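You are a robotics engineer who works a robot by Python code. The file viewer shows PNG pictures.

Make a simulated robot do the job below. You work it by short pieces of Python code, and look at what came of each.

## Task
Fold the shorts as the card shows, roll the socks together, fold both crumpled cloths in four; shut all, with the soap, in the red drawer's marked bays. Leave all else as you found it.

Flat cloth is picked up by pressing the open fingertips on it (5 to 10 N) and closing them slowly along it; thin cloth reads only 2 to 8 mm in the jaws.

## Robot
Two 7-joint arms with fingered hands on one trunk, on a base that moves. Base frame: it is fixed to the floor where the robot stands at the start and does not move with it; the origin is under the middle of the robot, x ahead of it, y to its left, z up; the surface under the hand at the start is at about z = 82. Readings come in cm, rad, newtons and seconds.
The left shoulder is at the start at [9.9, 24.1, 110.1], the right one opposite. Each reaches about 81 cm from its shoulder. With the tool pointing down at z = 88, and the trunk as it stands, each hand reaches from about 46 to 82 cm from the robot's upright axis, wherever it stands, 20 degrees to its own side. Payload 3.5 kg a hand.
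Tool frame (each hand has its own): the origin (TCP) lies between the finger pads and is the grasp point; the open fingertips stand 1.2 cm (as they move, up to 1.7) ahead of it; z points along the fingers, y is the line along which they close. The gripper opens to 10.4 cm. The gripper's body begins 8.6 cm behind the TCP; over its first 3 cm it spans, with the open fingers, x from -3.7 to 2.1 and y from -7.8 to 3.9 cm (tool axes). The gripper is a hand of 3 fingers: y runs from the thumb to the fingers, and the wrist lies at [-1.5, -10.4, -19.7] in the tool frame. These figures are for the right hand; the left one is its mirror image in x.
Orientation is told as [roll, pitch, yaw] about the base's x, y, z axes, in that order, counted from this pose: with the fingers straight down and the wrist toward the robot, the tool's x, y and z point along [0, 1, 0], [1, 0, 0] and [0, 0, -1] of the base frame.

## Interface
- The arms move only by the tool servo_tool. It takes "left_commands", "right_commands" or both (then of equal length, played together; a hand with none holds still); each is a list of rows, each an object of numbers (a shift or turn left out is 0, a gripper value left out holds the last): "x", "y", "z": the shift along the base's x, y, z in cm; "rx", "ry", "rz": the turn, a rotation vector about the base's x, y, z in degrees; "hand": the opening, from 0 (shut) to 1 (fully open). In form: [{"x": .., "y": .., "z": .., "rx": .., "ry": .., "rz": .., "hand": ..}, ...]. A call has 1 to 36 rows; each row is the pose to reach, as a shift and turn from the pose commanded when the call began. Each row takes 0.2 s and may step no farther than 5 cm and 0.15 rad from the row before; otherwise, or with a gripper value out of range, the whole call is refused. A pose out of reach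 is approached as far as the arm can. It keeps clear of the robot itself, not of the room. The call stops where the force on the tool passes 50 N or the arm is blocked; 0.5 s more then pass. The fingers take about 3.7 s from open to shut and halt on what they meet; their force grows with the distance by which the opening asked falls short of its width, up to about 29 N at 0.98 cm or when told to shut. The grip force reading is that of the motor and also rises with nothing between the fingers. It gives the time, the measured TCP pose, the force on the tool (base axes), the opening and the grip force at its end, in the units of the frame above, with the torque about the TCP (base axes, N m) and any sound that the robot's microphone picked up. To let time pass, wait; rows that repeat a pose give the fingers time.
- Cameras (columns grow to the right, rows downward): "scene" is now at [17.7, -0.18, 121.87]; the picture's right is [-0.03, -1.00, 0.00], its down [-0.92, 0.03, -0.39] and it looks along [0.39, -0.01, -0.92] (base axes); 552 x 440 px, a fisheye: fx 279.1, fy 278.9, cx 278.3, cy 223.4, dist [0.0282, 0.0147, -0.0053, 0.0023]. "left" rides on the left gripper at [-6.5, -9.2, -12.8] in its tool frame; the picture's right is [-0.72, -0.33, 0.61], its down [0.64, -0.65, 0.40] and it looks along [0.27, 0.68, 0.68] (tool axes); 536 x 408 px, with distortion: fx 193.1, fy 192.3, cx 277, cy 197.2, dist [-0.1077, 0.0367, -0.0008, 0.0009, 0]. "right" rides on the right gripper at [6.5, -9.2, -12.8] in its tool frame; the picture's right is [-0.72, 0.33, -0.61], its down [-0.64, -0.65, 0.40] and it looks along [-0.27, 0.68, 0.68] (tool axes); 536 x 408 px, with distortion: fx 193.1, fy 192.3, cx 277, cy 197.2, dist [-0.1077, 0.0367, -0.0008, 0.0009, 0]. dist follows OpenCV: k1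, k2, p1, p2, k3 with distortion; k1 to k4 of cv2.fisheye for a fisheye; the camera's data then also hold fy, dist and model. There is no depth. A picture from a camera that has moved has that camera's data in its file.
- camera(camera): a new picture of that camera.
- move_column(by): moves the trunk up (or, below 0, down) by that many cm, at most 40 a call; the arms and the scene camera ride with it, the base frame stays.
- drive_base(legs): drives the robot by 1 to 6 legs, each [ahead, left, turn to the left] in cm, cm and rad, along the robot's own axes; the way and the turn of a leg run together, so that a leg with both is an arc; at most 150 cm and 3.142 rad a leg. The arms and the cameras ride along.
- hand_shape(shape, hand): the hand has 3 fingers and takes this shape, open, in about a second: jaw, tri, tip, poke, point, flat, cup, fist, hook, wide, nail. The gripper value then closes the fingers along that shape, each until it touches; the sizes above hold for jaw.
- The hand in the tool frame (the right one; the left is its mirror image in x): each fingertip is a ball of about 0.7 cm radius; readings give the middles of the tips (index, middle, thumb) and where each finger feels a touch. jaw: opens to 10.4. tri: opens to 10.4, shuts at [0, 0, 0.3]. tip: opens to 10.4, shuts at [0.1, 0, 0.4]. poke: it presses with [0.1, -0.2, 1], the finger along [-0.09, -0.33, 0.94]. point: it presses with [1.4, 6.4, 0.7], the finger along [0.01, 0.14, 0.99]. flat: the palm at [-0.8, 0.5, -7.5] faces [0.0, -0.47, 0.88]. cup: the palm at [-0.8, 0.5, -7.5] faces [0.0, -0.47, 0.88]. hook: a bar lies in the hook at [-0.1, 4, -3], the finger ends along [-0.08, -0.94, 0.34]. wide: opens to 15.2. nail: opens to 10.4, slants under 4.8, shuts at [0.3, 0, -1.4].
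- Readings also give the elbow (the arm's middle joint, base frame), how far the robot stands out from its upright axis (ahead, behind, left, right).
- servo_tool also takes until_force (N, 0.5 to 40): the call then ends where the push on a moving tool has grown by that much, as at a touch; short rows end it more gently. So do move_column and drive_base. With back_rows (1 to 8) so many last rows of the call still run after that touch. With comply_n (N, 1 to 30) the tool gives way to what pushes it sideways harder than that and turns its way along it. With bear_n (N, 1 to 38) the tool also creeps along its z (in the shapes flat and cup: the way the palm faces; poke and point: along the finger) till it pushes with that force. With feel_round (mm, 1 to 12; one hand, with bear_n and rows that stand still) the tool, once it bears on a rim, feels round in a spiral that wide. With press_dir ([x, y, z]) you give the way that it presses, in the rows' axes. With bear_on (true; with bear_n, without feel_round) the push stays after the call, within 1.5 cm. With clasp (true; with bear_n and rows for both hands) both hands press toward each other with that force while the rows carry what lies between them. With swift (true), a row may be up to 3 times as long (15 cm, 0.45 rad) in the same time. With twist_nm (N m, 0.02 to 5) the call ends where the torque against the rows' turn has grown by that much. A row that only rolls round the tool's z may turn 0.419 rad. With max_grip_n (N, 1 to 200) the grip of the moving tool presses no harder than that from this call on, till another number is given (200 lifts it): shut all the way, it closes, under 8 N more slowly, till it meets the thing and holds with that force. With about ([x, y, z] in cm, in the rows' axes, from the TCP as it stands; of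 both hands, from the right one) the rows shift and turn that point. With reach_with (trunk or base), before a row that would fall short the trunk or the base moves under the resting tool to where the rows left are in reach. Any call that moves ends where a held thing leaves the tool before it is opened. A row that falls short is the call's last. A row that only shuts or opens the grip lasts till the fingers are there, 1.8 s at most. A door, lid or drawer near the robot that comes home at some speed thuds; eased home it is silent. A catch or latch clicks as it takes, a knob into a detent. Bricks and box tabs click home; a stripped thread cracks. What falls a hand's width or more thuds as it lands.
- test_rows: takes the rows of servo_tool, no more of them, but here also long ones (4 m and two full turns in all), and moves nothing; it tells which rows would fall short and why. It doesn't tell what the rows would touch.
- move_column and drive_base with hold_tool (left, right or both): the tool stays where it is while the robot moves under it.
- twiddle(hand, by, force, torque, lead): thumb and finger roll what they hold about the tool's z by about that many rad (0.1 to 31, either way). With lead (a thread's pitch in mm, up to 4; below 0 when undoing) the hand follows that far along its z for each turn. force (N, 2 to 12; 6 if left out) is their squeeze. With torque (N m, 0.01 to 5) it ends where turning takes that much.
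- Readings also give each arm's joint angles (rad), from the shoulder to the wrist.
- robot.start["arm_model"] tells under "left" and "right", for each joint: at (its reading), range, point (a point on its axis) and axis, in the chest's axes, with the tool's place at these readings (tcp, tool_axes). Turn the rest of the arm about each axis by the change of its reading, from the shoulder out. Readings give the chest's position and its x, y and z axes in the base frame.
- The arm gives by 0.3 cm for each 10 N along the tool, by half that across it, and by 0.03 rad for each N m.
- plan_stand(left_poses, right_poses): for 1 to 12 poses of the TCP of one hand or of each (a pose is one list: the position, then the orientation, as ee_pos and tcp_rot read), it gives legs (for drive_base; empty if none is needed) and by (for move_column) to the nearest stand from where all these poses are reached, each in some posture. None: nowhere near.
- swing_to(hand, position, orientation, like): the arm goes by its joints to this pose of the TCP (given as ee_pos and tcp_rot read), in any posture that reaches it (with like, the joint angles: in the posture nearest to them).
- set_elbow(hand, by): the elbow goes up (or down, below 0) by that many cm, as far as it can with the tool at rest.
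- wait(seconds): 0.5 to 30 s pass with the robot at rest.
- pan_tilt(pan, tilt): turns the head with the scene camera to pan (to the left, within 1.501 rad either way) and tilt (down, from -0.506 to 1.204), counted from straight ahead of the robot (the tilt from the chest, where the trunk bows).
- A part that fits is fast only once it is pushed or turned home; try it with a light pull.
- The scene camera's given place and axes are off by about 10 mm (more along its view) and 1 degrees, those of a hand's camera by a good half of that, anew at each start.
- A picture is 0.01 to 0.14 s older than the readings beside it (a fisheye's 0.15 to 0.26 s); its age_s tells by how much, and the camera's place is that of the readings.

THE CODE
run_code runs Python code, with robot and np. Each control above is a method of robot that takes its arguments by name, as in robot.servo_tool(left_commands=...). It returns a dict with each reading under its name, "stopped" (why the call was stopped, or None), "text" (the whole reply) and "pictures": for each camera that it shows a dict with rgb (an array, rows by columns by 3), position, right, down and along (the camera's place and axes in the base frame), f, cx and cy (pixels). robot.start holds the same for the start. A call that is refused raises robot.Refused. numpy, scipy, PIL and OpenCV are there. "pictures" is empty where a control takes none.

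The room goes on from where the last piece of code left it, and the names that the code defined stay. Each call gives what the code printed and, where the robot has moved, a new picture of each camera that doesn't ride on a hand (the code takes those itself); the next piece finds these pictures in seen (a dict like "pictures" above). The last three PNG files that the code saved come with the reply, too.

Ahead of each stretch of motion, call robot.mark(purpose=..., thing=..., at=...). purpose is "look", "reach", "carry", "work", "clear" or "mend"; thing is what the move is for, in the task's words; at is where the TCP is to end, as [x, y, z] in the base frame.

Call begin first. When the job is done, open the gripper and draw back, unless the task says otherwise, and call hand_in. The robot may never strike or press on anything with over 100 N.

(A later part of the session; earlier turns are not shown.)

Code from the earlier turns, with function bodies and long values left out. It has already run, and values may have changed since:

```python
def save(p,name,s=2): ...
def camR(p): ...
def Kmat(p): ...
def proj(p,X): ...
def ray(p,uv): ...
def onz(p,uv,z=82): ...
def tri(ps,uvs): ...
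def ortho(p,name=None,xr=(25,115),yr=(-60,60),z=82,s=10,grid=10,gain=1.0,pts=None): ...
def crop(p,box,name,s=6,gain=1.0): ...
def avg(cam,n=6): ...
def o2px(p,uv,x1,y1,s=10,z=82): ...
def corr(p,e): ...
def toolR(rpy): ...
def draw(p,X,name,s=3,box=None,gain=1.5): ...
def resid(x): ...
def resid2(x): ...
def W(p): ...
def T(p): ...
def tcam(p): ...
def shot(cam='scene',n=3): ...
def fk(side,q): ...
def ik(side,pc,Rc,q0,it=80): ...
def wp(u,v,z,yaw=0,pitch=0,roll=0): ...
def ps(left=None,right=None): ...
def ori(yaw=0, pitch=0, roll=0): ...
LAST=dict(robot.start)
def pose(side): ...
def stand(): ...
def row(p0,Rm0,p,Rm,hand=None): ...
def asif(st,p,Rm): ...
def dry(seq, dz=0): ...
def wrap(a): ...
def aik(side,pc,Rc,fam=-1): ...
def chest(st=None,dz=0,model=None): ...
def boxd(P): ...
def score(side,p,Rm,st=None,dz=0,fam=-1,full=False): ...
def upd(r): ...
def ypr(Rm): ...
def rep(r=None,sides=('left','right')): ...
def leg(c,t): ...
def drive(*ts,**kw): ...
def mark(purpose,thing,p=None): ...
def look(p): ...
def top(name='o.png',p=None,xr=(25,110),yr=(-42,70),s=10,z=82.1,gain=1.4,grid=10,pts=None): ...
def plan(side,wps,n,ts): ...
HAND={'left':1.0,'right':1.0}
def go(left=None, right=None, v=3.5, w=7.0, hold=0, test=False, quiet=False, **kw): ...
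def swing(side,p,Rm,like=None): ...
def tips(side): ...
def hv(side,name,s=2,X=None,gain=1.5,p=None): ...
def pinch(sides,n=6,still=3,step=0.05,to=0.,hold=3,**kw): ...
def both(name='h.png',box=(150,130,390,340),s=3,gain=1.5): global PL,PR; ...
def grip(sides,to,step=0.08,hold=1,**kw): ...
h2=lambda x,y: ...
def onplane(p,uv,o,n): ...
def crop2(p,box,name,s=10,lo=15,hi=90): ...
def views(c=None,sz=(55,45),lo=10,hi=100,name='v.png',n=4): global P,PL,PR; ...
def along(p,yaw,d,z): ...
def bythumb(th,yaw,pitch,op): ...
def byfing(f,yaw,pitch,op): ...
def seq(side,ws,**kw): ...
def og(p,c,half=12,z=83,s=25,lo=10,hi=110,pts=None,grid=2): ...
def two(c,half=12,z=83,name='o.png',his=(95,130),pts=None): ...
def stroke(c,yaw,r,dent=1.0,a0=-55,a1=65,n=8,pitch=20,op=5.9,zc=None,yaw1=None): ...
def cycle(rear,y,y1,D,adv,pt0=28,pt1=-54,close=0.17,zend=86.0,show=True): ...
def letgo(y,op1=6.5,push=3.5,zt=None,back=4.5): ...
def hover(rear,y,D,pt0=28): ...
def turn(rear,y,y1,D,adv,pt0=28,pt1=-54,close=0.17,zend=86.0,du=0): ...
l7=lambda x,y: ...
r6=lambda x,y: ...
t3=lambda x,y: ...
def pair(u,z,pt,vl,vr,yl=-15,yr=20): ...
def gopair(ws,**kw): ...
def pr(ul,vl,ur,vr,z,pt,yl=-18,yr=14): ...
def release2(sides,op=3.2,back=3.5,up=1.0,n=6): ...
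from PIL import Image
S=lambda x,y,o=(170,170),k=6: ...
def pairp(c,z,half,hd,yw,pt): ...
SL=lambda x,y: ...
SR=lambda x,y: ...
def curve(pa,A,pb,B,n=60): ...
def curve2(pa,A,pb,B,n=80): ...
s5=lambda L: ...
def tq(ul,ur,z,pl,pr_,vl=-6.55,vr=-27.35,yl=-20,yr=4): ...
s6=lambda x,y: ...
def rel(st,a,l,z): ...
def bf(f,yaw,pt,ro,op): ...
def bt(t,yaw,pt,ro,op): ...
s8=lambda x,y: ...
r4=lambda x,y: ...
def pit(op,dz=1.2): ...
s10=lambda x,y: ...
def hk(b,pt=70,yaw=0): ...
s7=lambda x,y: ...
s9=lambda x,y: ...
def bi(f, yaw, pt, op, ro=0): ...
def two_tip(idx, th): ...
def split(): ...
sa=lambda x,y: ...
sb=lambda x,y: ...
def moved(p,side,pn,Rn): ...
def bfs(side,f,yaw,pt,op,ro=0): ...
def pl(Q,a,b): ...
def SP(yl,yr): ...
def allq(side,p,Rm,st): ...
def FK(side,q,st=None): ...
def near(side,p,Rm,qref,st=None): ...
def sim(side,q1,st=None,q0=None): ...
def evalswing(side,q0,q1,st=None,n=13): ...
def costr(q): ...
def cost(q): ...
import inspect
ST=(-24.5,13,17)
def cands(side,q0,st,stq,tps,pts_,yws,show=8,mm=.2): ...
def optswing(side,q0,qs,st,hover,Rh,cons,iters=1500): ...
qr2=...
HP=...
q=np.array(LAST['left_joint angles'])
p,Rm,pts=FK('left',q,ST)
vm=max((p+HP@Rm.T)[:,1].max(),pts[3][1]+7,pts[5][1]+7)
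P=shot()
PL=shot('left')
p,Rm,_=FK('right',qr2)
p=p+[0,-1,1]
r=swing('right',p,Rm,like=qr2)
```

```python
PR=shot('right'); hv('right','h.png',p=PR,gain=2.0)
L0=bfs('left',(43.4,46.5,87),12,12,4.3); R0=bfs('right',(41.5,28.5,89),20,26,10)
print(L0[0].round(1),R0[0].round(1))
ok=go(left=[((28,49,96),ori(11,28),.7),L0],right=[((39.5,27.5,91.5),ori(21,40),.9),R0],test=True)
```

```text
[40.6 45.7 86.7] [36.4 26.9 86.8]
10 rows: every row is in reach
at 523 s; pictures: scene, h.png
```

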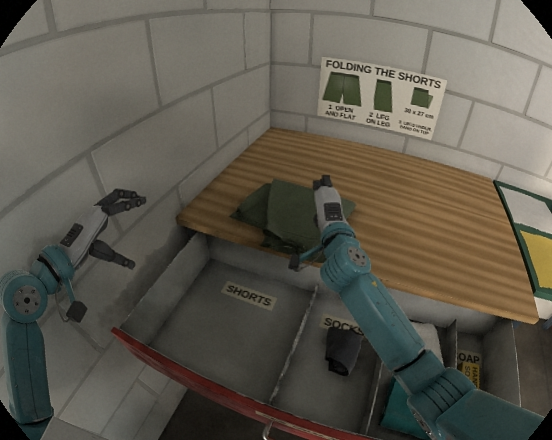

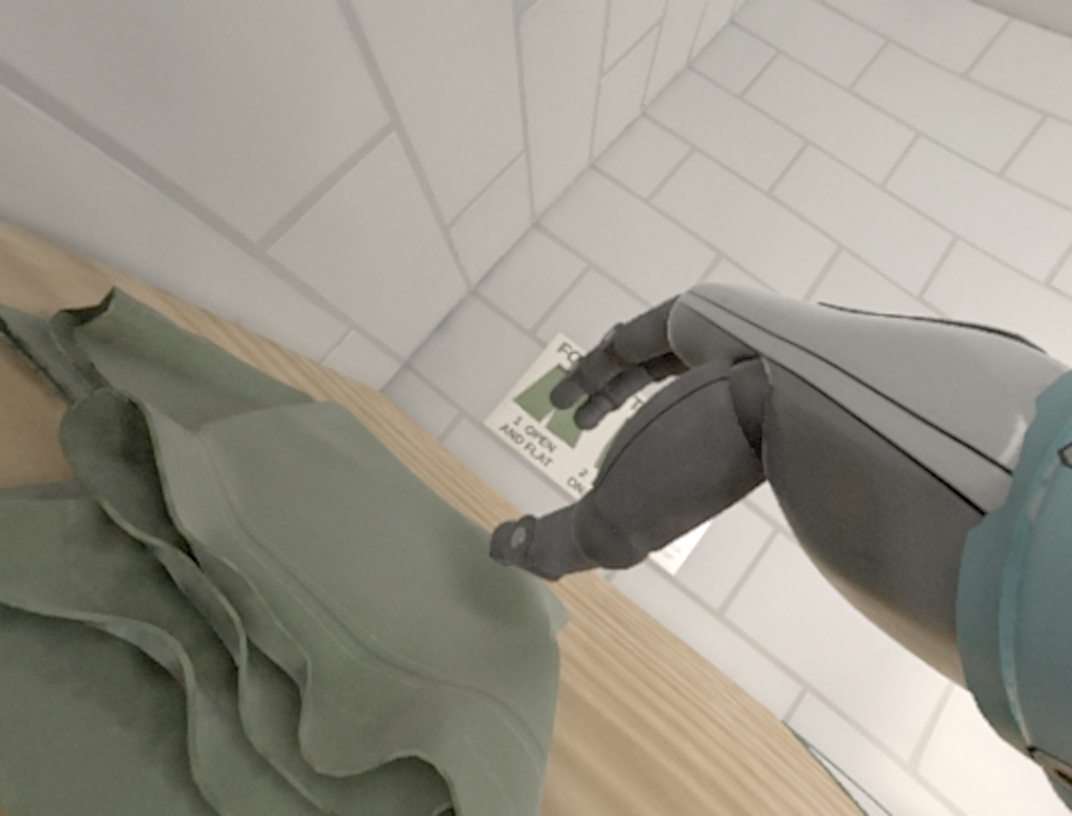

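```python
mark('reach','shorts',R0[0])
Lw=[((30,48.5,95),ori(11,26),.6),L0]; Rw=[((37.3,27.3,92),ori(21,32),.96),R0]
if go(left=Lw,right=Rw,test=True): r=go(left=Lw,right=Rw,v=2.6,w=5)
print(tips('left').round(1),tips('right').round(1))
PL=shot('left'); PR=shot('right'); a=draw(PL,np.zeros((0,3)),None,s=2,box=(150,90,500,400),gain=1.9); b=draw(PR,np.zeros((0,3)),None,s=2,box=(50,90,400,400),gain=1.9); Image.fromarray(np.hstack([a,b])).save('h.png')
```

```text
10 rows: every row is in reach
t 525.7 stopped: None
  left [40.6  45.6  86.76] (12, 12, 0) F [-0.   0.7 -1.1] open 4.05 grip 0.0 elb [ -1.  47. 100.] q [ 1.03  0.11 -0.58  1.09  0.18 -1.02  0.44]
  right [36.42 26.97 86.84] (20, 26, 0) F [-0.1 -0.2  1.3] open 9.64 grip 0.1 elb [ 8. -5. 93.] q [ 0.73  0.15 -0.78  1.63 -0.25 -1.13  0.83]
  # left joints allow a turn about the tool's z of: [0.873, -1.047] | right joints allow a turn about the tool's z of: [1.047, -2.618]
[[43.2 45.6 86.9]
 [43.3 47.3 87. ]
 [38.1 45.1 86. ]] [[41.2 29.4 89. ]
 [41.8 27.8 89. ]
 [31.7 25.2 84.1]]
at 526 s; pictures: scene, h.png
```

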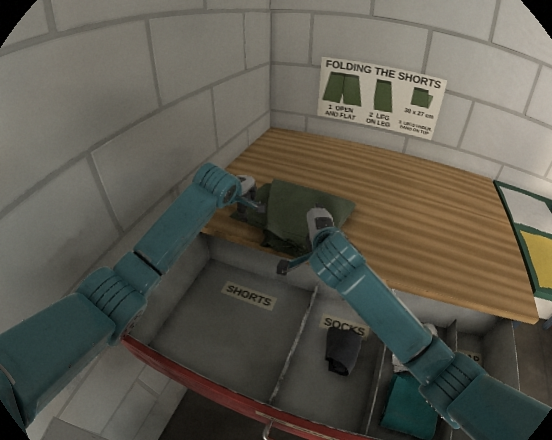

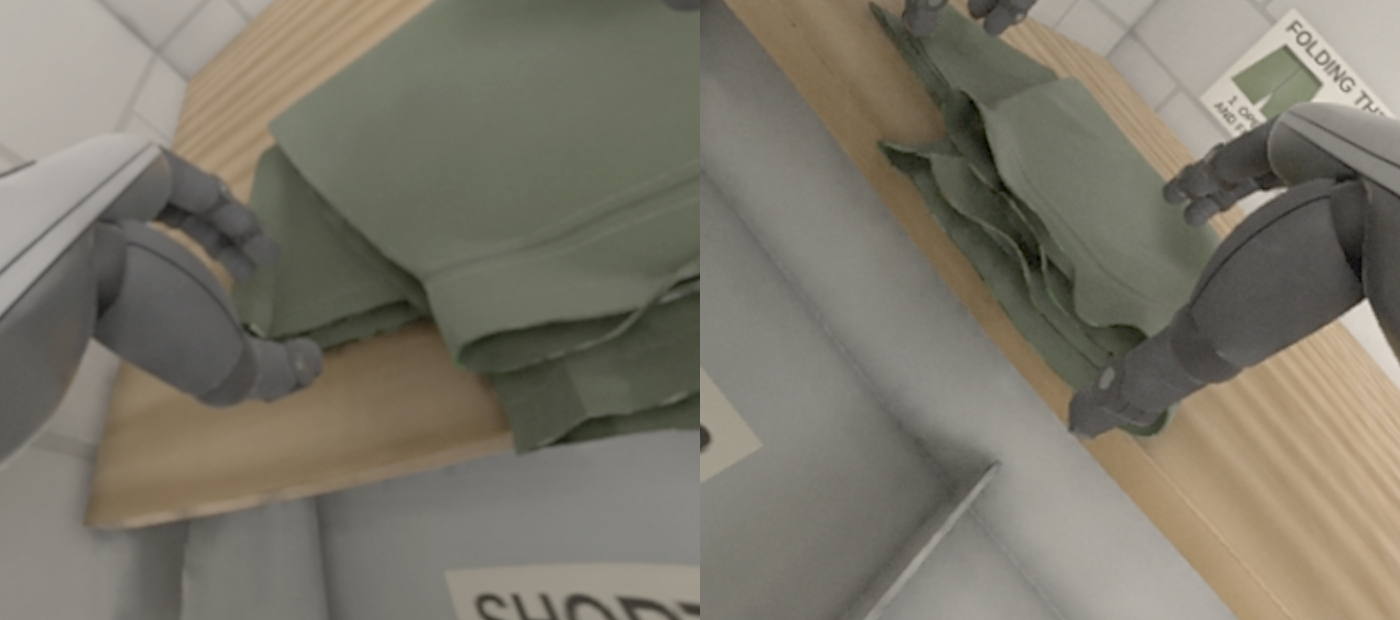

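```python
L1=bfs('left',(43.4,46.5,84.3),12,8,4.3); R1=bfs('right',(41.5,28.5,85.7),20,26,10)
mark('reach','shorts',R1[0])
r=go(left=[L1],right=[R1],v=0.6,hold=1,until_force=5)
print(tips('left').round(2),tips('right').round(2)); print([l for l in r['text'].split('\n') if 'touch' in l or 'feel' in l])
```

```text
t 527.5 stopped: None
  left [40.66 45.69 84.24] (12, 8, 0) F [ 0.6  0.3 -0.6] open 4.31 grip 0.0 elb [ -0.  47. 100.] q [ 1.07  0.08 -0.58  0.95  0.22 -0.99  0.39]
  right [36.43 26.92 83.51] (20, 26, 0) F [-0.2 -0.8  1.7] open 9.64 grip 0.1 elb [ 6. -5. 92.] q [ 0.69  0.14 -0.79  1.56 -0.32 -1.04  0.88]
  # left joints allow a turn about the tool's z of: [0.698, -0.873] | right joints allow a turn about the tool's z of: [0.873, -2.618]
[[43.54 45.74 84.27]
 [43.32 47.36 84.24]
 [37.89 45.07 83.51]] [[41.24 29.29 85.71]
 [41.77 27.66 85.66]
 [31.64 25.2  80.81]]
[]
at 528 s; pictures: scene
```

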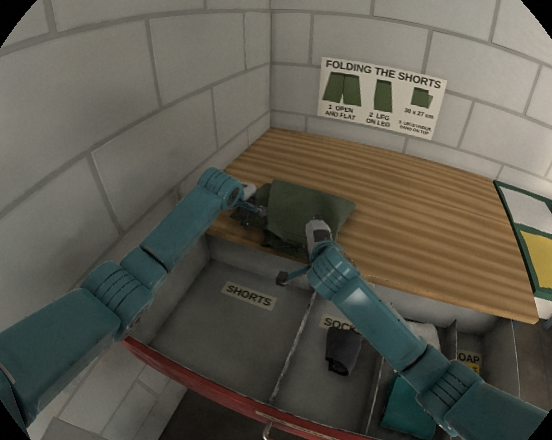

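```python
mark('work','shorts',pose('right')[0]-[0,0,.8])
r=upd(robot.servo_tool(left_commands=[{'hand':HAND['left']}]*4,right_commands=[{'hand':HAND['right']}]*4,bear_n=3.5,press_dir=[0,0,-1])); rep(r)
print(tips('left').round(2),tips('right').round(2))
def hb(name='h.png',gain=1.9):
    global PL,PR
    PL=shot('left'); PR=shot('right'); a=draw(PL,np.zeros((0,3)),None,s=2,box=(150,90,500,400),gain=gain); b=draw(PR,np.zeros((0,3)),None,s=2,box=(50,90,400,400),gain=gain); Image.fromarray(np.hstack([a,b])).save(name)
hb()
```

```text
t 528.6 stopped: None
  left [40.65 45.7  83.67] (12, 8, 0) F [0.9 0.7 0.2] open 4.31 grip 0.1 elb [ -0.  46. 100.] q [ 1.06  0.07 -0.58  0.93  0.22 -0.97  0.39]
  right [36.42 26.92 83.3 ] (20, 26, 0) F [-0.2 -1.2  0.6] open 9.64 grip 0.1 elb [ 6. -5. 92.] q [ 0.68  0.14 -0.79  1.55 -0.32 -1.04  0.89]
  # left_mean force: [0.68, 0.48, -0.1] | left_touch: [-, -, [-0.41, -3.36, 1.19]] | right_mean force: [-0.04, -0.75, 1.3] | left joints allow a turn about the tool's z of: [0.698, -0.873] | right joints allow a turn about the tool's z of: [0.873, -2.618]
[[43.54 45.74 83.7 ]
 [43.32 47.37 83.67]
 [37.88 45.09 82.94]] [[41.23 29.29 85.5 ]
 [41.76 27.66 85.45]
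 [31.63 25.2  80.6 ]]
at 529 s; pictures: scene, h.png
```

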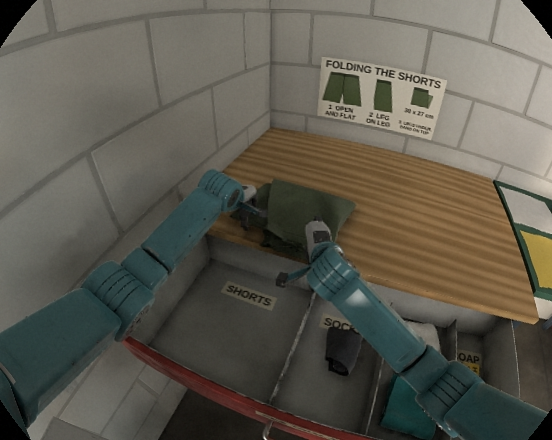

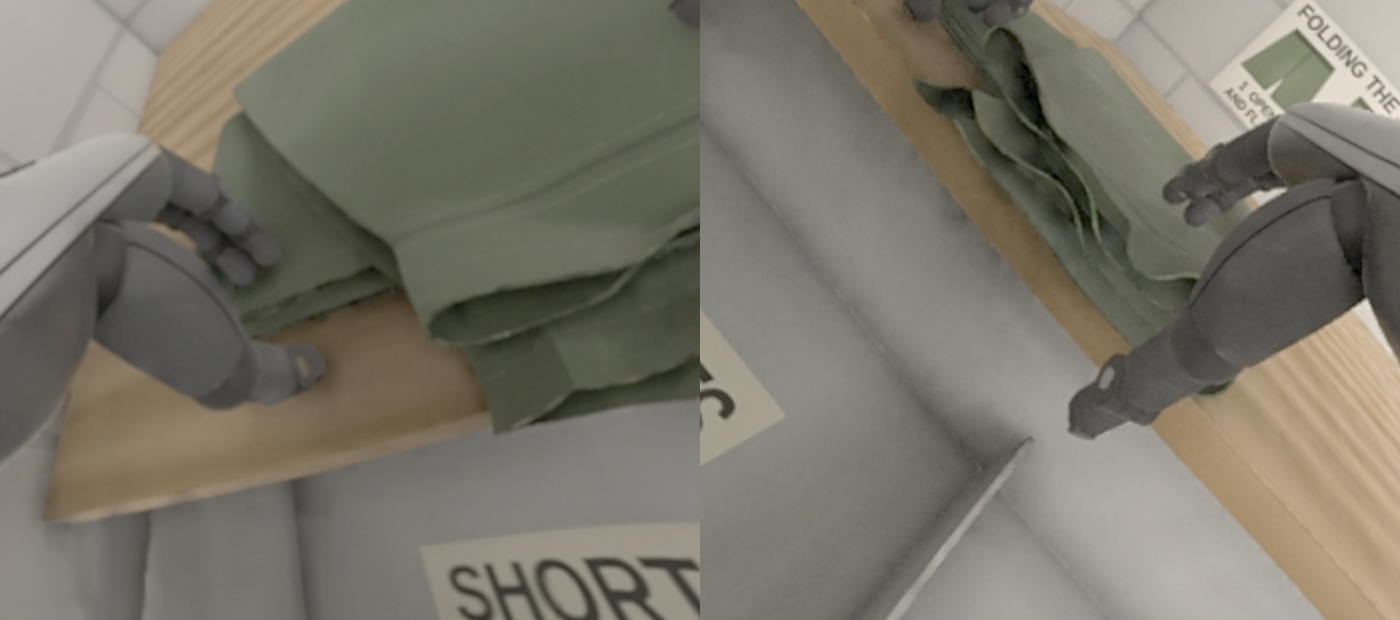

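```python
L1=bfs('left',(43.4,46.5,83.4),12,2,4.3); R1=bfs('right',(41.5,28.5,84.7),20,26,10)
mark('work','shorts',R1[0])
r=go(left=[L1],right=[R1],v=0.25,w=2,hold=2,until_force=6)
print(tips('left').round(2),tips('right').round(2))
```

```text
t 530.0 stopped: None
  left [40.62 45.63 83.58] (12, 2, 0) F [ 1.   0.1 -0.1] open 4.31 grip 0.1 elb [  1.  45. 103.] q [ 1.16  0.02 -0.58  0.77  0.28 -1.02  0.34]
  right [36.43 26.94 82.54] (20, 26, 0) F [-0.6 -0.6  1.6] open 9.64 grip 0.2 elb [ 6. -5. 92.] q [ 0.67  0.14 -0.79  1.53 -0.34 -1.    0.9 ]
  # left_mean force: [0.62, -0.04, 0.19] | right_mean force: [-0.65, -0.67, 1.38] | left joints allow a turn about the tool's z of: [0.524, -0.524] | right joints allow a turn about the tool's z of: [0.873, -2.443]
[[43.49 45.7  83.32]
 [43.25 47.32 83.28]
 [37.79 44.98 83.15]] [[41.21 29.35 84.79]
 [41.75 27.73 84.74]
 [31.69 25.19 79.8 ]]
at 530 s; pictures: scene
```

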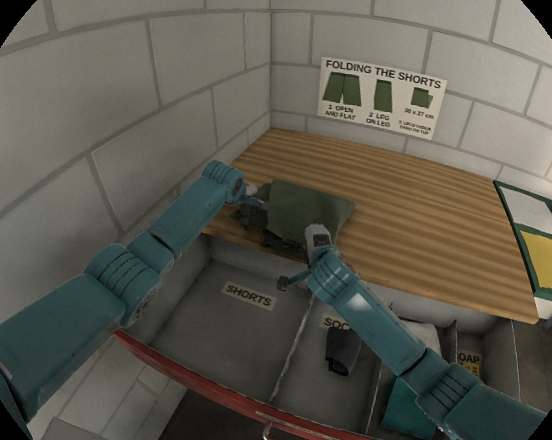

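```python
fl=tips('left')[:2].mean(0); L1=bfs('left',fl,12,-2,4.3)
pl,Rl=pose('left'); 
rowsL=[row(pl,Rl,L1[0],L1[1],HAND['left'])]*6
r=upd(robot.servo_tool(left_commands=rowsL,right_commands=[{'hand':HAND['right']}]*6,bear_n=3.5,press_dir=[0,0,-1])); rep(r)
print(tips('left').round(2),tips('right').round(2)); hb()
```

```text
t 531.7 stopped: None
  left [40.71 45.69 83.63] (12, -2, 0) F [0.4 0.8 3. ] open 4.33 grip 0.1 elb [  3.  45. 105.] q [ 1.25 -0.02 -0.56  0.58  0.33 -1.01  0.26]
  right [36.42 26.92 82.15] (20, 26, 0) F [-1.  -1.2  1.2] open 9.64 grip 0.0 elb [ 6. -5. 92.] q [ 0.67  0.14 -0.79  1.52 -0.34 -0.99  0.91]
  # left_mean force: [0.51, 0.5, 3.09] | right_mean force: [-0.06, -0.54, 1.18] | left joints allow a turn about the tool's z of: [0.349, -0.349] | right joints allow a turn about the tool's z of: [0.873, -1.222]
[[43.56 45.71 83.16]
 [43.31 47.35 83.27]
 [37.85 45.07 83.41]] [[41.19 29.33 84.4 ]
 [41.73 27.7  84.35]
 [31.67 25.17 79.41]]
at 532 s; pictures: scene, h.png
```

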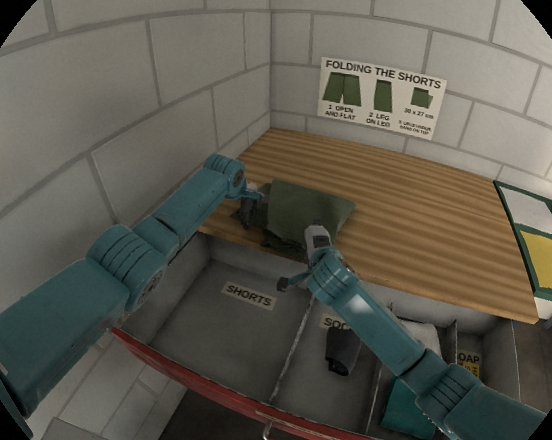

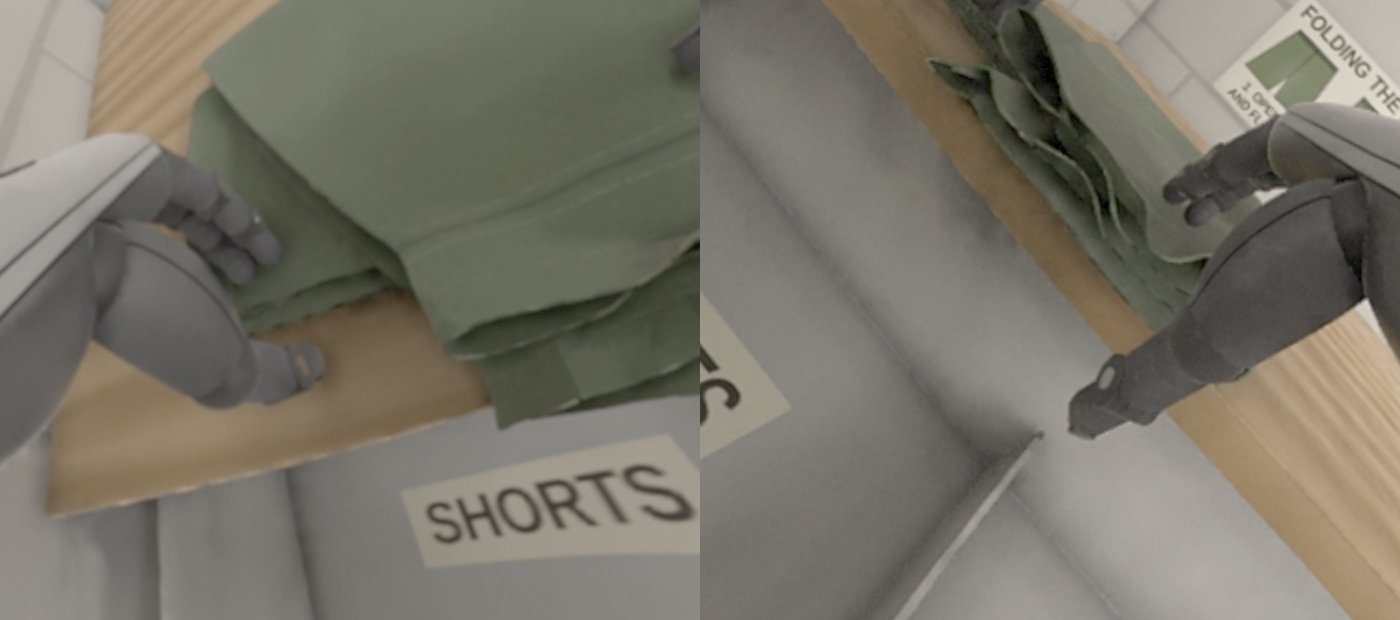

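```python
p,Rm=pose('right')
r=seq('right',[(p-[0,0,.15*(i+1)],Rm,HAND['right']) for i in range(9)],until_force=3); print(tips('right').round(2))
```

```text
t 534.1 stopped: stopped in row 9 (right hand): the force on the tool changed by as much as was asked; the commanded pose now lies on the row's line, as far along as the tool got
  right [36.38 26.96 81.32] (20, 27, 0) F [ 0.6 -0.6  2.2] open 9.66 grip 0.2 elb [ 6. -5. 92.] q [ 0.66  0.13 -0.79  1.5  -0.37 -0.96  0.92]
  # right joints allow a turn about the tool's z of: [0.873, -1.222] | stopped in row 9 (right hand): the force on the tool changed by as much as was asked; the commanded pose now lies on the row's line, as far along as the tool got
[[41.14 29.37 83.59]
 [41.66 27.79 83.57]
 [31.65 25.21 78.55]]
at 534 s; pictures: scene
```

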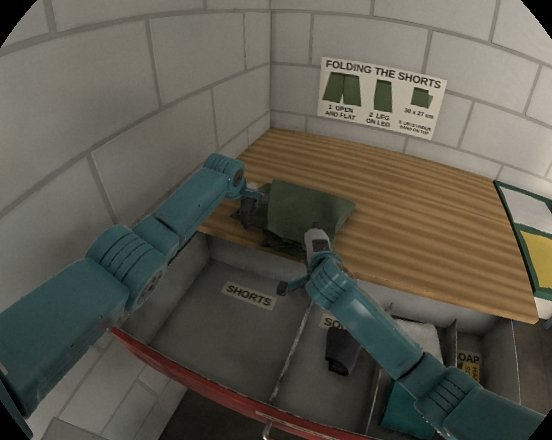

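```python
def foff(side): return np.array(LAST[side+'_fingertips'])[:2].mean(0)
def byf(side,f,Rm): return (np.asarray(f,float)-Rm@foff(side),Rm)
fl=tips('left')[:2].mean(0); fr=tips('right')[:2].mean(0)
FL=np.array([35.7,51.6,fl[2]]); FR=np.array([36.0,33.6,fr[2]-.05]); print(np.linalg.norm((fl-fr)[:2]),np.linalg.norm((FL-FR)[:2]))
N=19; wl=[];wr=[]
for i in range(1,N+1):
    t=min(1,i/(N-2)); tp=np.clip((i/N-.48)/.52,0,1)
    wl.append(byf('left',fl+(FL-fl)*t,ori(12,-2+46*tp))); wr.append(byf('right',fr+(FR-fr)*t,ori(20,27+21*i/N)))
    th=wl[-1][0]+wl[-1][1]@np.array(LAST['left_fingertips'][2]); print(th.round(1),end=' ')
rl_=[row(*pose('left'),*w) for w in wl]; rr_=[row(*pose('right'),*w) for w in wr]
t=robot.test_rows(left_commands=rl_,right_commands=rr_)['text']; print(t.split('\n')[0])
if 'every row' in t:
    mark('carry','shorts',wr[-1][0])
    r=upd(robot.servo_tool(left_commands=rl_,right_commands=rr_,bear_n=3.5,press_dir=[0,0,-1])); rep(r)
    print(tips('left').round(2),tips('right').round(2)); hb()
```

```text
18.065873862038707 18.002499826412997
[37.4 45.3 83.5] [36.9 45.6 83.5] [36.5 45.9 83.5] [36.  46.2 83.5] [35.5 46.5 83.5] [35.1 46.8 83.5] [34.6 47.1 83.5] [34.2 47.4 83.5] [33.7 47.7 83.5] [33.3 48.  83.1] [32.8 48.3 82.6] [32.5 48.6 82.2] [32.1 48.9 81.7] [31.8 49.3 81.2] [31.5 49.6 80.8] [31.3 49.9 80.4] [31.1 50.3 80. ] [31.3 50.4 79.6] [31.6 50.4 79.2] every row is in reach
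t 538.6 stopped: None
  left [33.51 50.76 81.36] (12, 45, 0) F [2.  1.4 1.2] open 4.27 grip 0.1 elb [-15.  46.  89.] q [ 0.42  0.17 -0.27  1.42 -0.38 -0.26  0.62]
  right [32.08 32.33 80.36] (19, 48, 1) F [-0.8 -1.9  2.5] open 9.53 grip 0.0 elb [ 0. -1. 89.] q [ 0.51 -0.01 -0.89  1.31 -1.2  -0.81  1.52]
  # left joints allow a turn about the tool's z of: [5.411, -0.349] | right joints allow a turn about the tool's z of: [0.349, -2.094]
[[35.9  50.69 83.13]
 [35.58 52.36 83.1 ]
 [31.7  50.35 79.09]] [[35.24 34.05 83.48]
 [36.25 32.6  84.21]
 [28.57 31.1  75.96]]
at 540 s; pictures: scene, h.png
```

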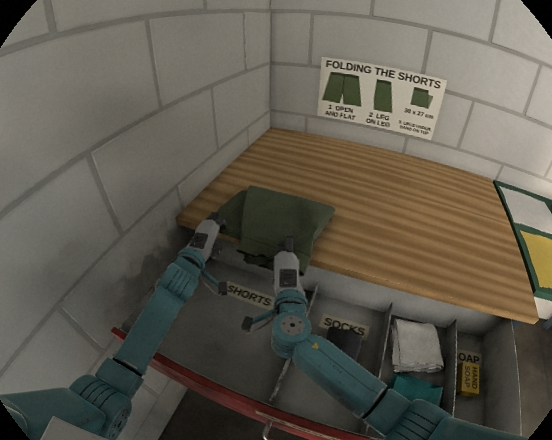

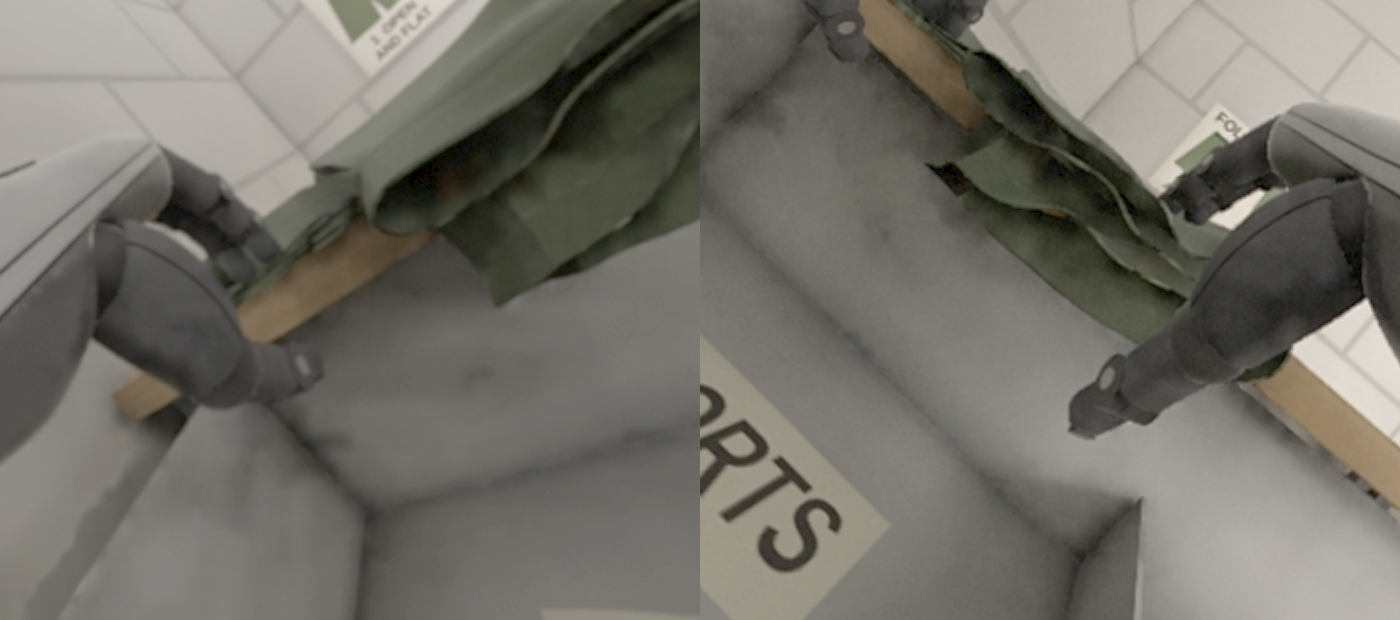

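```python
P=shot(); top('o.png',P,xr=(24,66),yr=(18,64),s=18,z=82.5,grid=2,gain=1.7,pts=np.r_[tips('left'),tips('right')])
a=crop2(PL,(230,150,400,270),None,s=6,lo=15,hi=120); b=crop2(PR,(90,60,260,180),None,s=6,lo=15,hi=120); Image.fromarray(np.vstack([a,b])).save('h.png')
crop2(P,(170,170,350,300),'c.png',s=6,lo=10,hi=110)
```

```text
at 540 s; pictures: o.png, h.png, c.png
```

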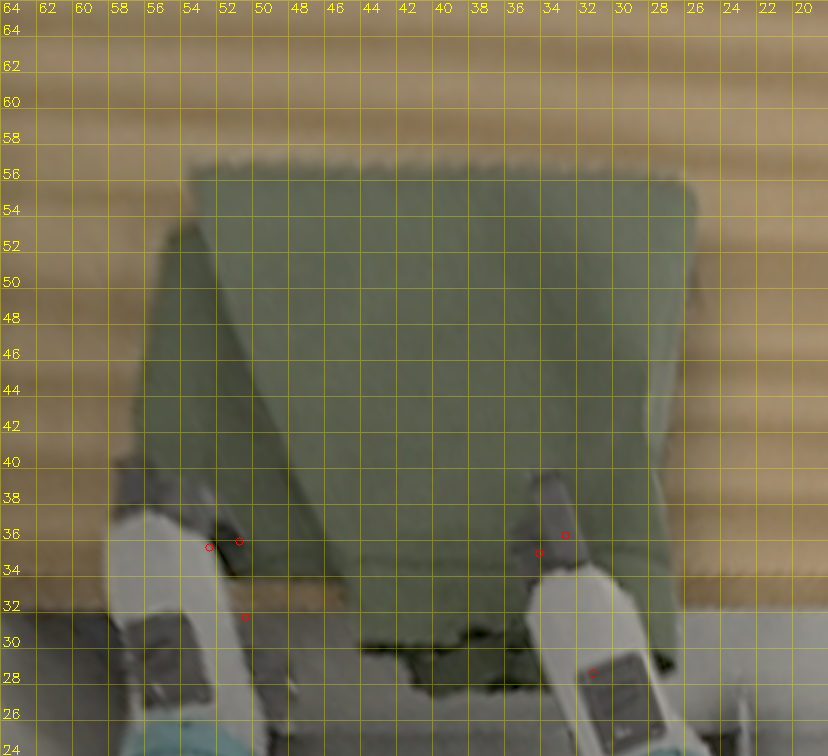

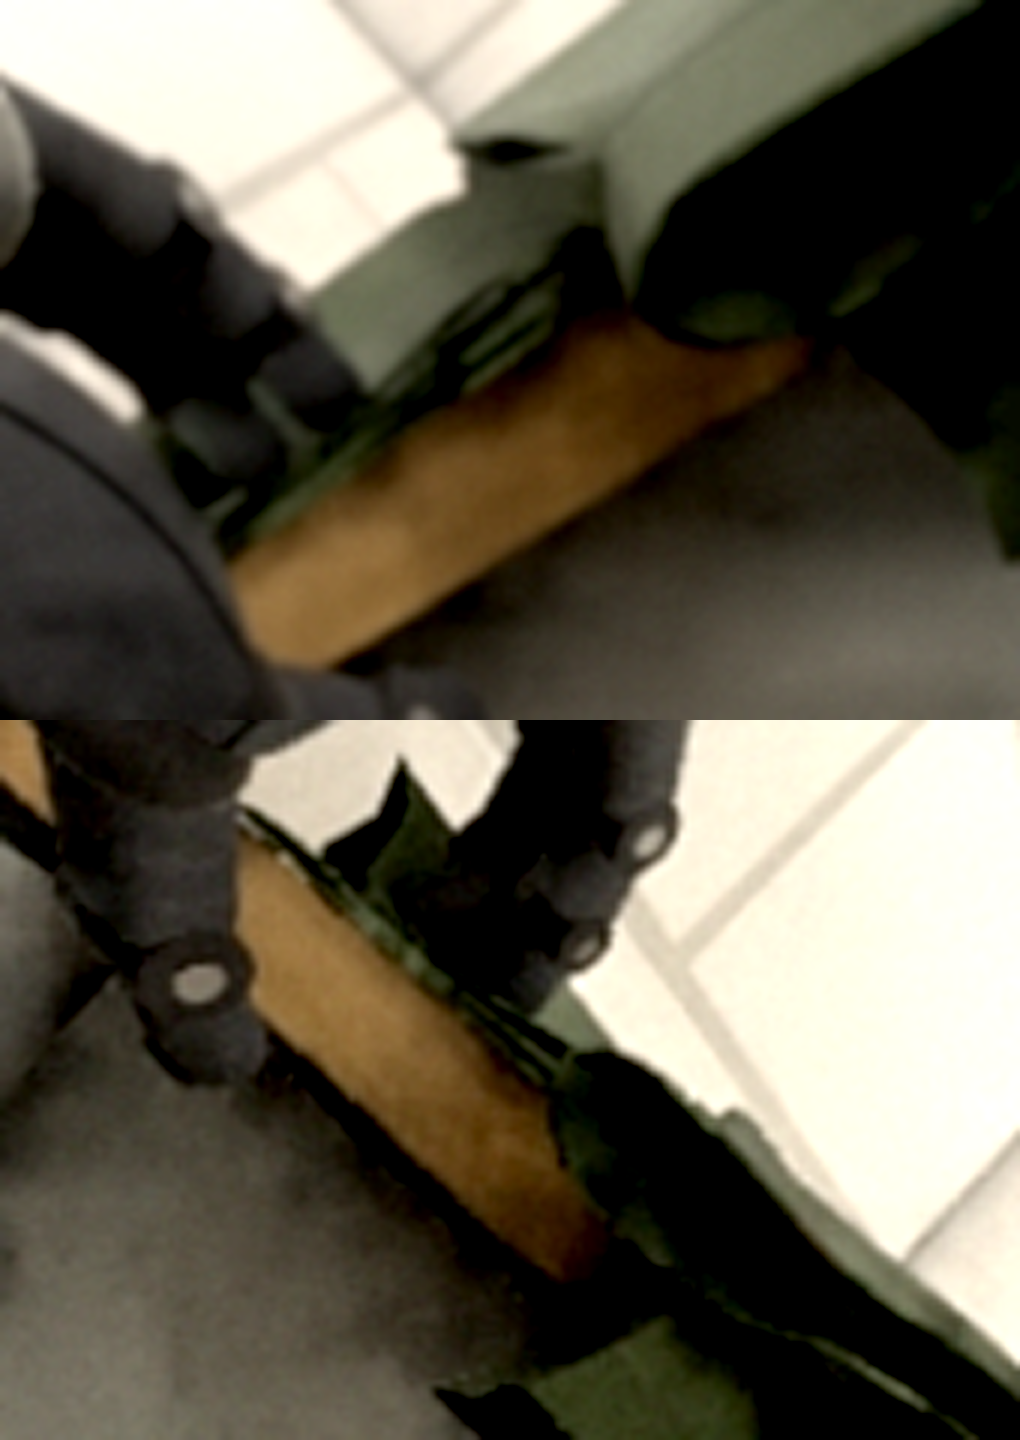

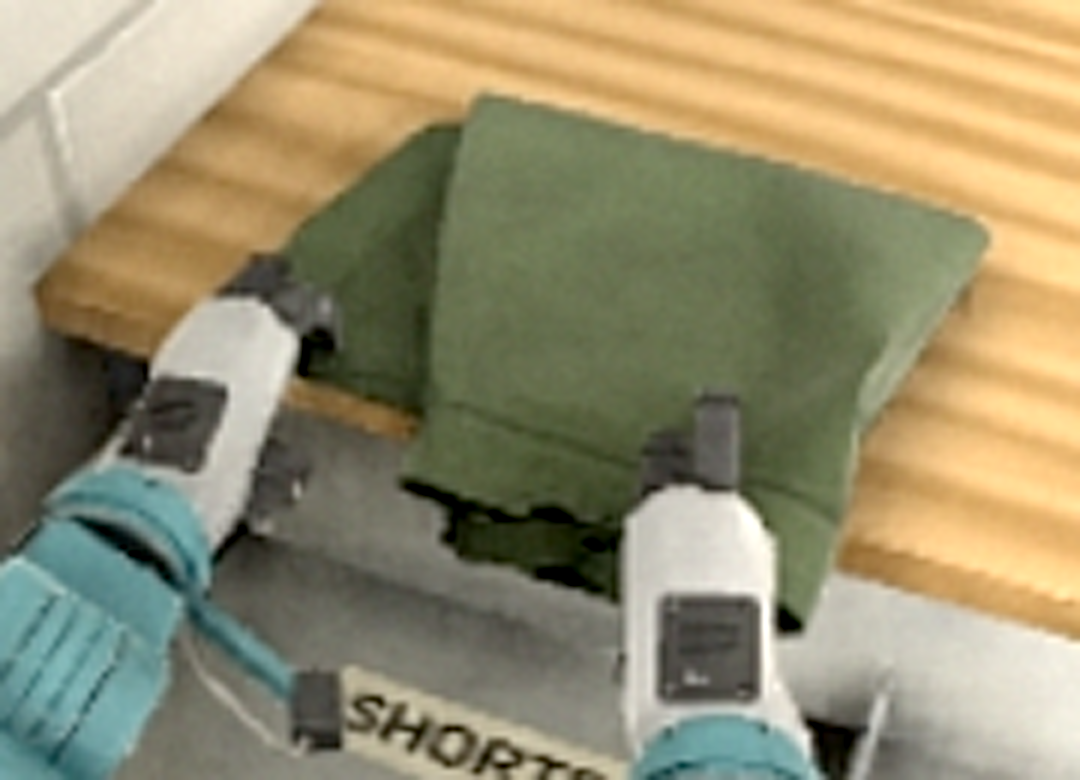

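```python
print(LAST['right_fingertips'],LAST['left_fingertips'])
# left corner of lowest layer seen in both hand cameras
X=tri([PL,PR],[(150+498/2,90+306/2),(50+(925-700)/2,90+163/2)]); print('corner',X)
def ray(p,uv):
    a=np.array(onz(p,uv,79.0)).ravel(); return a
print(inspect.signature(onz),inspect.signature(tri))
print('cams',P['position'],PL['position'],PR['position'])
# candidates along the ray of the lowest edge in the right camera, drawn into the left camera & scene
c=np.array(PR['position']); 
for uv in [(220,227.5),(255,249)]:
    a=np.array(onz(PR,np.array([uv]),78.0)).ravel(); d=(a-c); d/=d[0]
    Xs=np.array([c+d*(u-c[0]) for u in (28,29,30,31,32,33,34)]); print(Xs.round(1))
    if uv[0]==220: X1=Xs
    else: X2=Xs
q=dict(PL); draw(PL,np.r_[X1,X2],'h.png',s=4,box=(340,110,536,290),gain=2.5)
```

```text
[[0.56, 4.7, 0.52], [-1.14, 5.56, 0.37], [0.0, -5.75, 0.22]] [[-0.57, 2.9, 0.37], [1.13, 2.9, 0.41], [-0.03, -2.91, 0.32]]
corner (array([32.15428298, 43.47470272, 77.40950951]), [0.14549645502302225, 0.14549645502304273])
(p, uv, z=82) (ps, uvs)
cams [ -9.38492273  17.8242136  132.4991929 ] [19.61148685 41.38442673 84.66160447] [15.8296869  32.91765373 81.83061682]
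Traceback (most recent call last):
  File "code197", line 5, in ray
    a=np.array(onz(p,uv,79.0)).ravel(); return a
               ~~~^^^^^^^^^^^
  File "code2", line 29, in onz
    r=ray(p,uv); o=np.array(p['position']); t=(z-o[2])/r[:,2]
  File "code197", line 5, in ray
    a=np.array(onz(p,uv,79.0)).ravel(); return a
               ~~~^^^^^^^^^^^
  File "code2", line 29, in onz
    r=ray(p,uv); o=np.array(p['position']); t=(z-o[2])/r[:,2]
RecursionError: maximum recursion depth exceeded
at 540 s; pictures: none, as the robot has not moved
```

```python
import linecache,ast
found=[]
for k in list(linecache.cache.keys()):
    if str(k).startswith('code'):
        s=''.join(linecache.getlines(k))
        if 'def ray(' in s: found.append((k,s))
print([k for k,_ in found])
for k,s in found:
    for nd in ast.parse(s).body:
        if isinstance(nd,ast.FunctionDef) and nd.name=='ray': print(k,ast.get_source_segment(s,nd))
```

```text
['code2', 'code197', 'code198']
code2 def ray(p,uv):
    uv=np.asarray(uv,float).reshape(-1,1,2)
    if p['model']=='fisheye':
        x=(uv[:,0,0]-p['cx'])/p['f']; y=(uv[:,0,1]-p['cy'])/p['fy']; td=np.hypot(x,y); th=td.copy(); d=p['dist']
        for i in range(20): th=td/(1+d[0]*th**2+d[1]*th**4+d[2]*th**6+d[3]*th**8)
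        s=np.sin(th)/np.maximum(td,1e-9); c=np.stack([x*s,y*s,np.cos(th)],1)
    else:
        n=cv2.undistortPointsIter(uv,Kmat(p),np.array(p['dist'],float),None,None,(3,100,1e-9))[:,0]
        c=np.c_[n,np.ones(len(n))]; c/=np.linalg.norm(c,axis=1)[:,None]
    return c@camR(p)
code197 def ray(p,uv):
    a=np.array(onz(p,uv,79.0)).ravel(); return a
at 540 s; pictures: none, as the robot has not moved
```

```python
s_=dict(found)['code2']
for nd in ast.parse(s_).body:
    if isinstance(nd,ast.FunctionDef) and nd.name=='ray': exec(ast.get_source_segment(s_,nd),globals())
c_=np.array(PR['position']); XX=[]
for uv in [(182.5,192.5),(220,227.5),(255,249)]:
    d_=ray(PR,uv)[0]; d_=d_/d_[0]; Xs=np.array([c_+d_*(u-c_[0]) for u in (29,30,31,32,33,34)]); print(Xs.round(1)); XX.append(Xs)
draw(PL,np.vstack(XX),'h.png',s=5,box=(340,110,536,290),gain=2.5)
```

```text
[[29.  39.1 78.3]
 [30.  39.6 78. ]
 [31.  40.  77.7]
 [32.  40.5 77.4]
 [33.  41.  77.2]
 [34.  41.4 76.9]]
[[29.  35.4 78.3]
 [30.  35.6 78. ]
 [31.  35.8 77.7]
 [32.  35.9 77.4]
 [33.  36.1 77.2]
 [34.  36.3 76.9]]
[[29.  32.6 78.8]
 [30.  32.6 78.5]
 [31.  32.6 78.3]
 [32.  32.5 78.1]
 [33.  32.5 77.8]
 [34.  32.5 77.6]]
at 540 s; pictures: h.png
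```

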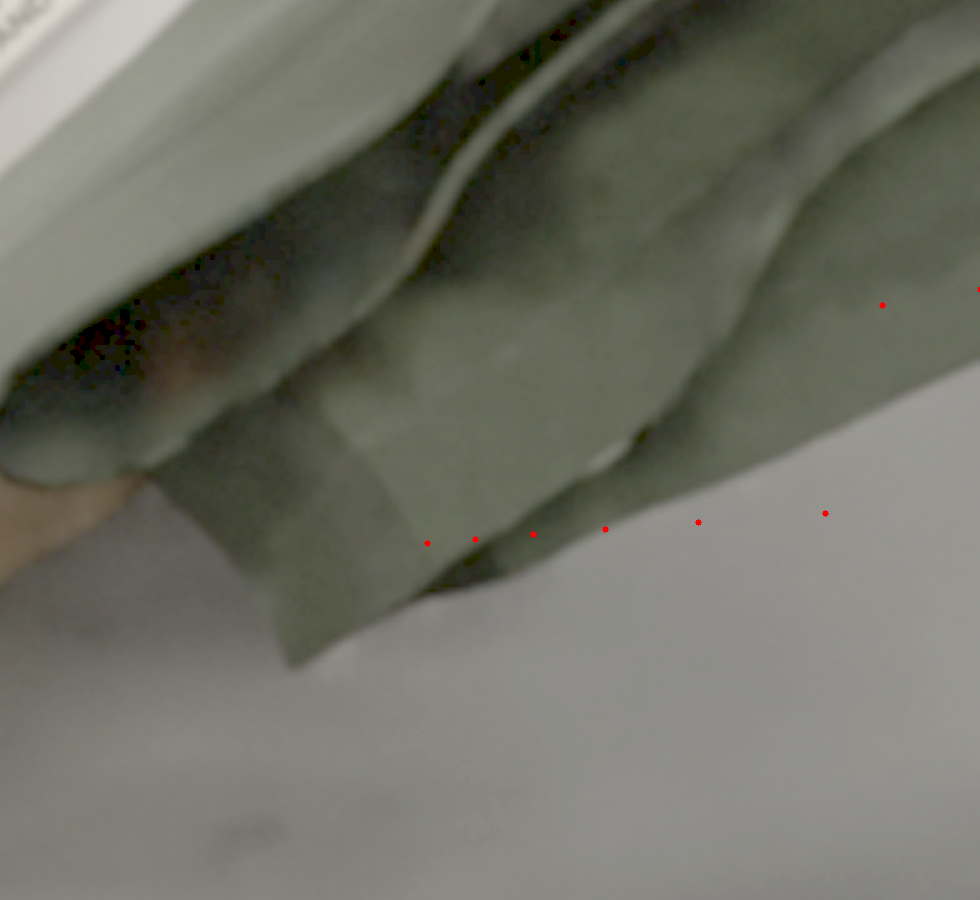

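```python
fr=np.array([35.9,33.4,83.7]); fl=tips('left')[:2].mean(0)
ops=np.r_[9.7,9.4,9.0,np.linspace(8.55,2.0,16)]
pts_=np.r_[53,58,62,np.interp(-ops[3:],[-8.55,-6,-3.8,-2],[62,62,55,44])]
wr=[bfs('right',fr,19,p_,o_) for p_,o_ in zip(pts_,ops)]
n=len(wr); wl=[]
for i in range(n):
    k=i+1; up=np.interp(k,[0,2,7,10],[0,1.1,1.1,0.05]); fw=np.interp(k,[0,2,8],[0,0,2.7]); o_=np.interp(k,[0,1,5],[4.3,4.3,5.9]); p_=np.interp(k,[0,1,6],[45,45,38])
    wl.append(bfs('left',fl+[fw,0,up],12,p_,o_))
rl_=[row(*pose('left'),*w) for w in wl]; rr_=[row(*pose('right'),*w) for w in wr]
t=robot.test_rows(left_commands=rl_,right_commands=rr_)['text']; print(t.split('\n')[0])
if 'every row' in t:
    mark('reach','shorts',wr[-1][0])
    r=upd(robot.servo_tool(left_commands=rl_,right_commands=rr_,max_grip_n=10)); HAND['left']=wl[-1][2]; HAND['right']=wr[-1][2]; rep(r)
    print(tips('left').round(2),tips('right').round(2)); hb()
```

```text
every row is in reach
t 543.9 stopped: None
  left [35.41 50.7  81.15] (12, 38, 0) F [1.1 2.1 1.7] open 5.9 grip 0.0 elb [-13.  47.  90.] q [ 0.55  0.21 -0.38  1.36 -0.25 -0.43  0.59]
  right [34.47 33.17 82.75] (19, 44, 0) F [ 1.  -1.3  2.2] open 2.53 grip 10.4 elb [ 4. -1. 91.] q [ 0.66  0.02 -0.98  1.32 -0.92 -0.9   1.4 ]
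  # left joints allow a turn about the tool's z of: [2.443, -0.349] | right joints allow a turn about the tool's z of: [0.524, -1.92]
[[38.65 50.76 83.14]
 [38.31 52.4  83.12]
 [32.71 50.1  78.68]] [[36.13 34.28 84.23]
 [36.11 32.61 83.56]
 [33.69 32.95 82.  ]]
at 544 s; pictures: scene, h.png
```

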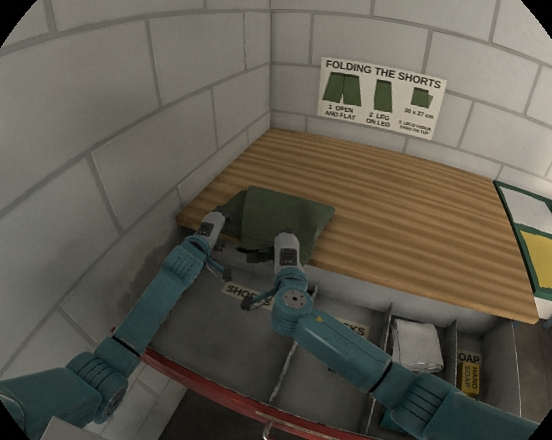

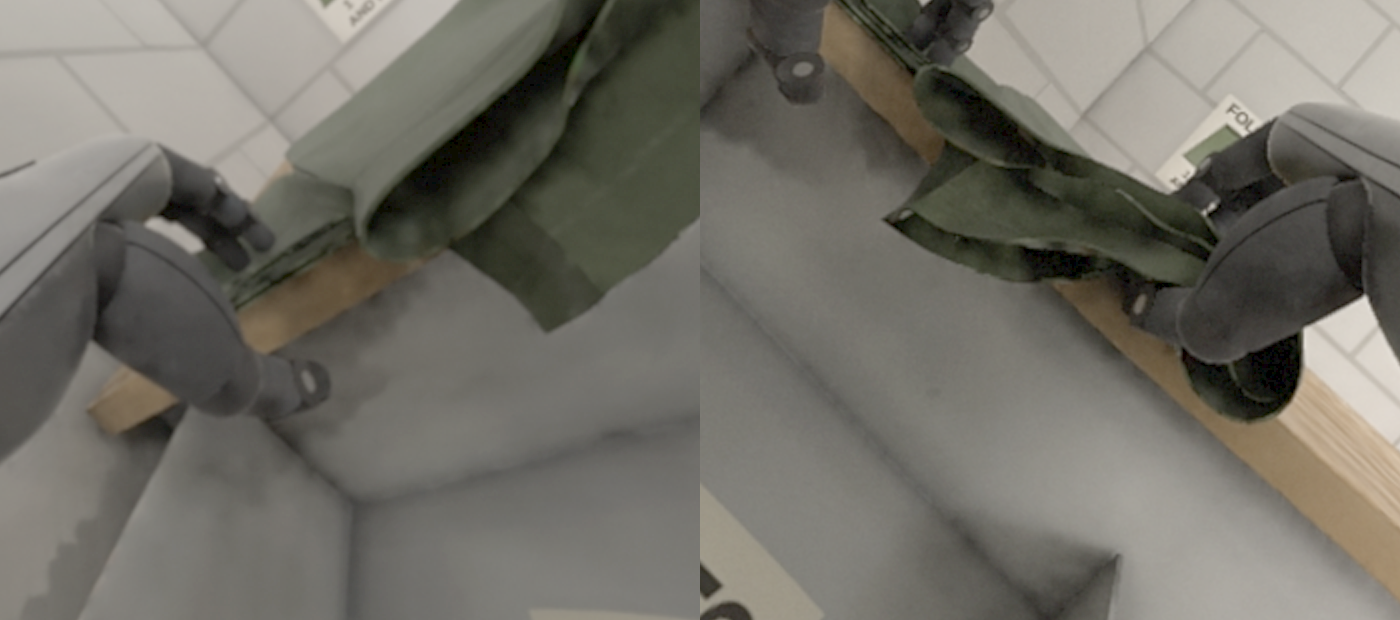

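```python
pl,Rl=pose('left'); pr,Rr=pose('right'); n=8
wl=[(pl+[-2.8*max(0,i)/(n-1),0,-.12],Rl,HAND['left']) for i in range(n)]
wr=[(pr+[-2.6*(i+1)/n,0,.45*min(1,(i+1)/3)],Rr,max(0,HAND['right']-.04*(i+1))) for i in range(n)]
mark('carry','shorts',wr[-1][0])
r=upd(robot.servo_tool(left_commands=[row(pl,Rl,*w) for w in wl],right_commands=[row(pr,Rr,*w) for w in wr],max_grip_n=12)); HAND['right']=0; rep(r)
print(tips('left').round(2),tips('right').round(2)); hb()
P=shot(); top('o.png',P,xr=(22,64),yr=(18,64),s=18,z=82.5,grid=2,gain=1.7,pts=np.r_[tips('left'),tips('right')])
```

```text
t 546.1 stopped: None
  left [32.73 50.64 81.11] (12, 38, 0) F [2.2 1.9 3.2] open 5.85 grip 0.0 elb [-15.  48.  90.] q [ 0.46  0.25 -0.37  1.49 -0.24 -0.45  0.59]
  right [31.88 33.15 83.16] (19, 44, 0) F [ 0.4 -0.7  2.3] open 1.23 grip 11.8 elb [ 3. -2. 90.] q [ 0.6   0.02 -0.99  1.42 -0.94 -0.96  1.36]
  # left joints allow a turn about the tool's z of: [5.585, -0.349] | right joints allow a turn about the tool's z of: [0.524, -1.92]
[[35.89 50.69 83.04]
 [35.63 52.33 83.09]
 [30.03 50.05 78.63]] [[33.06 34.24 84.11]
 [33.5  32.39 83.57]
 [31.5  33.16 82.41]]
at 546 s; pictures: scene, h.png, o.png
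```

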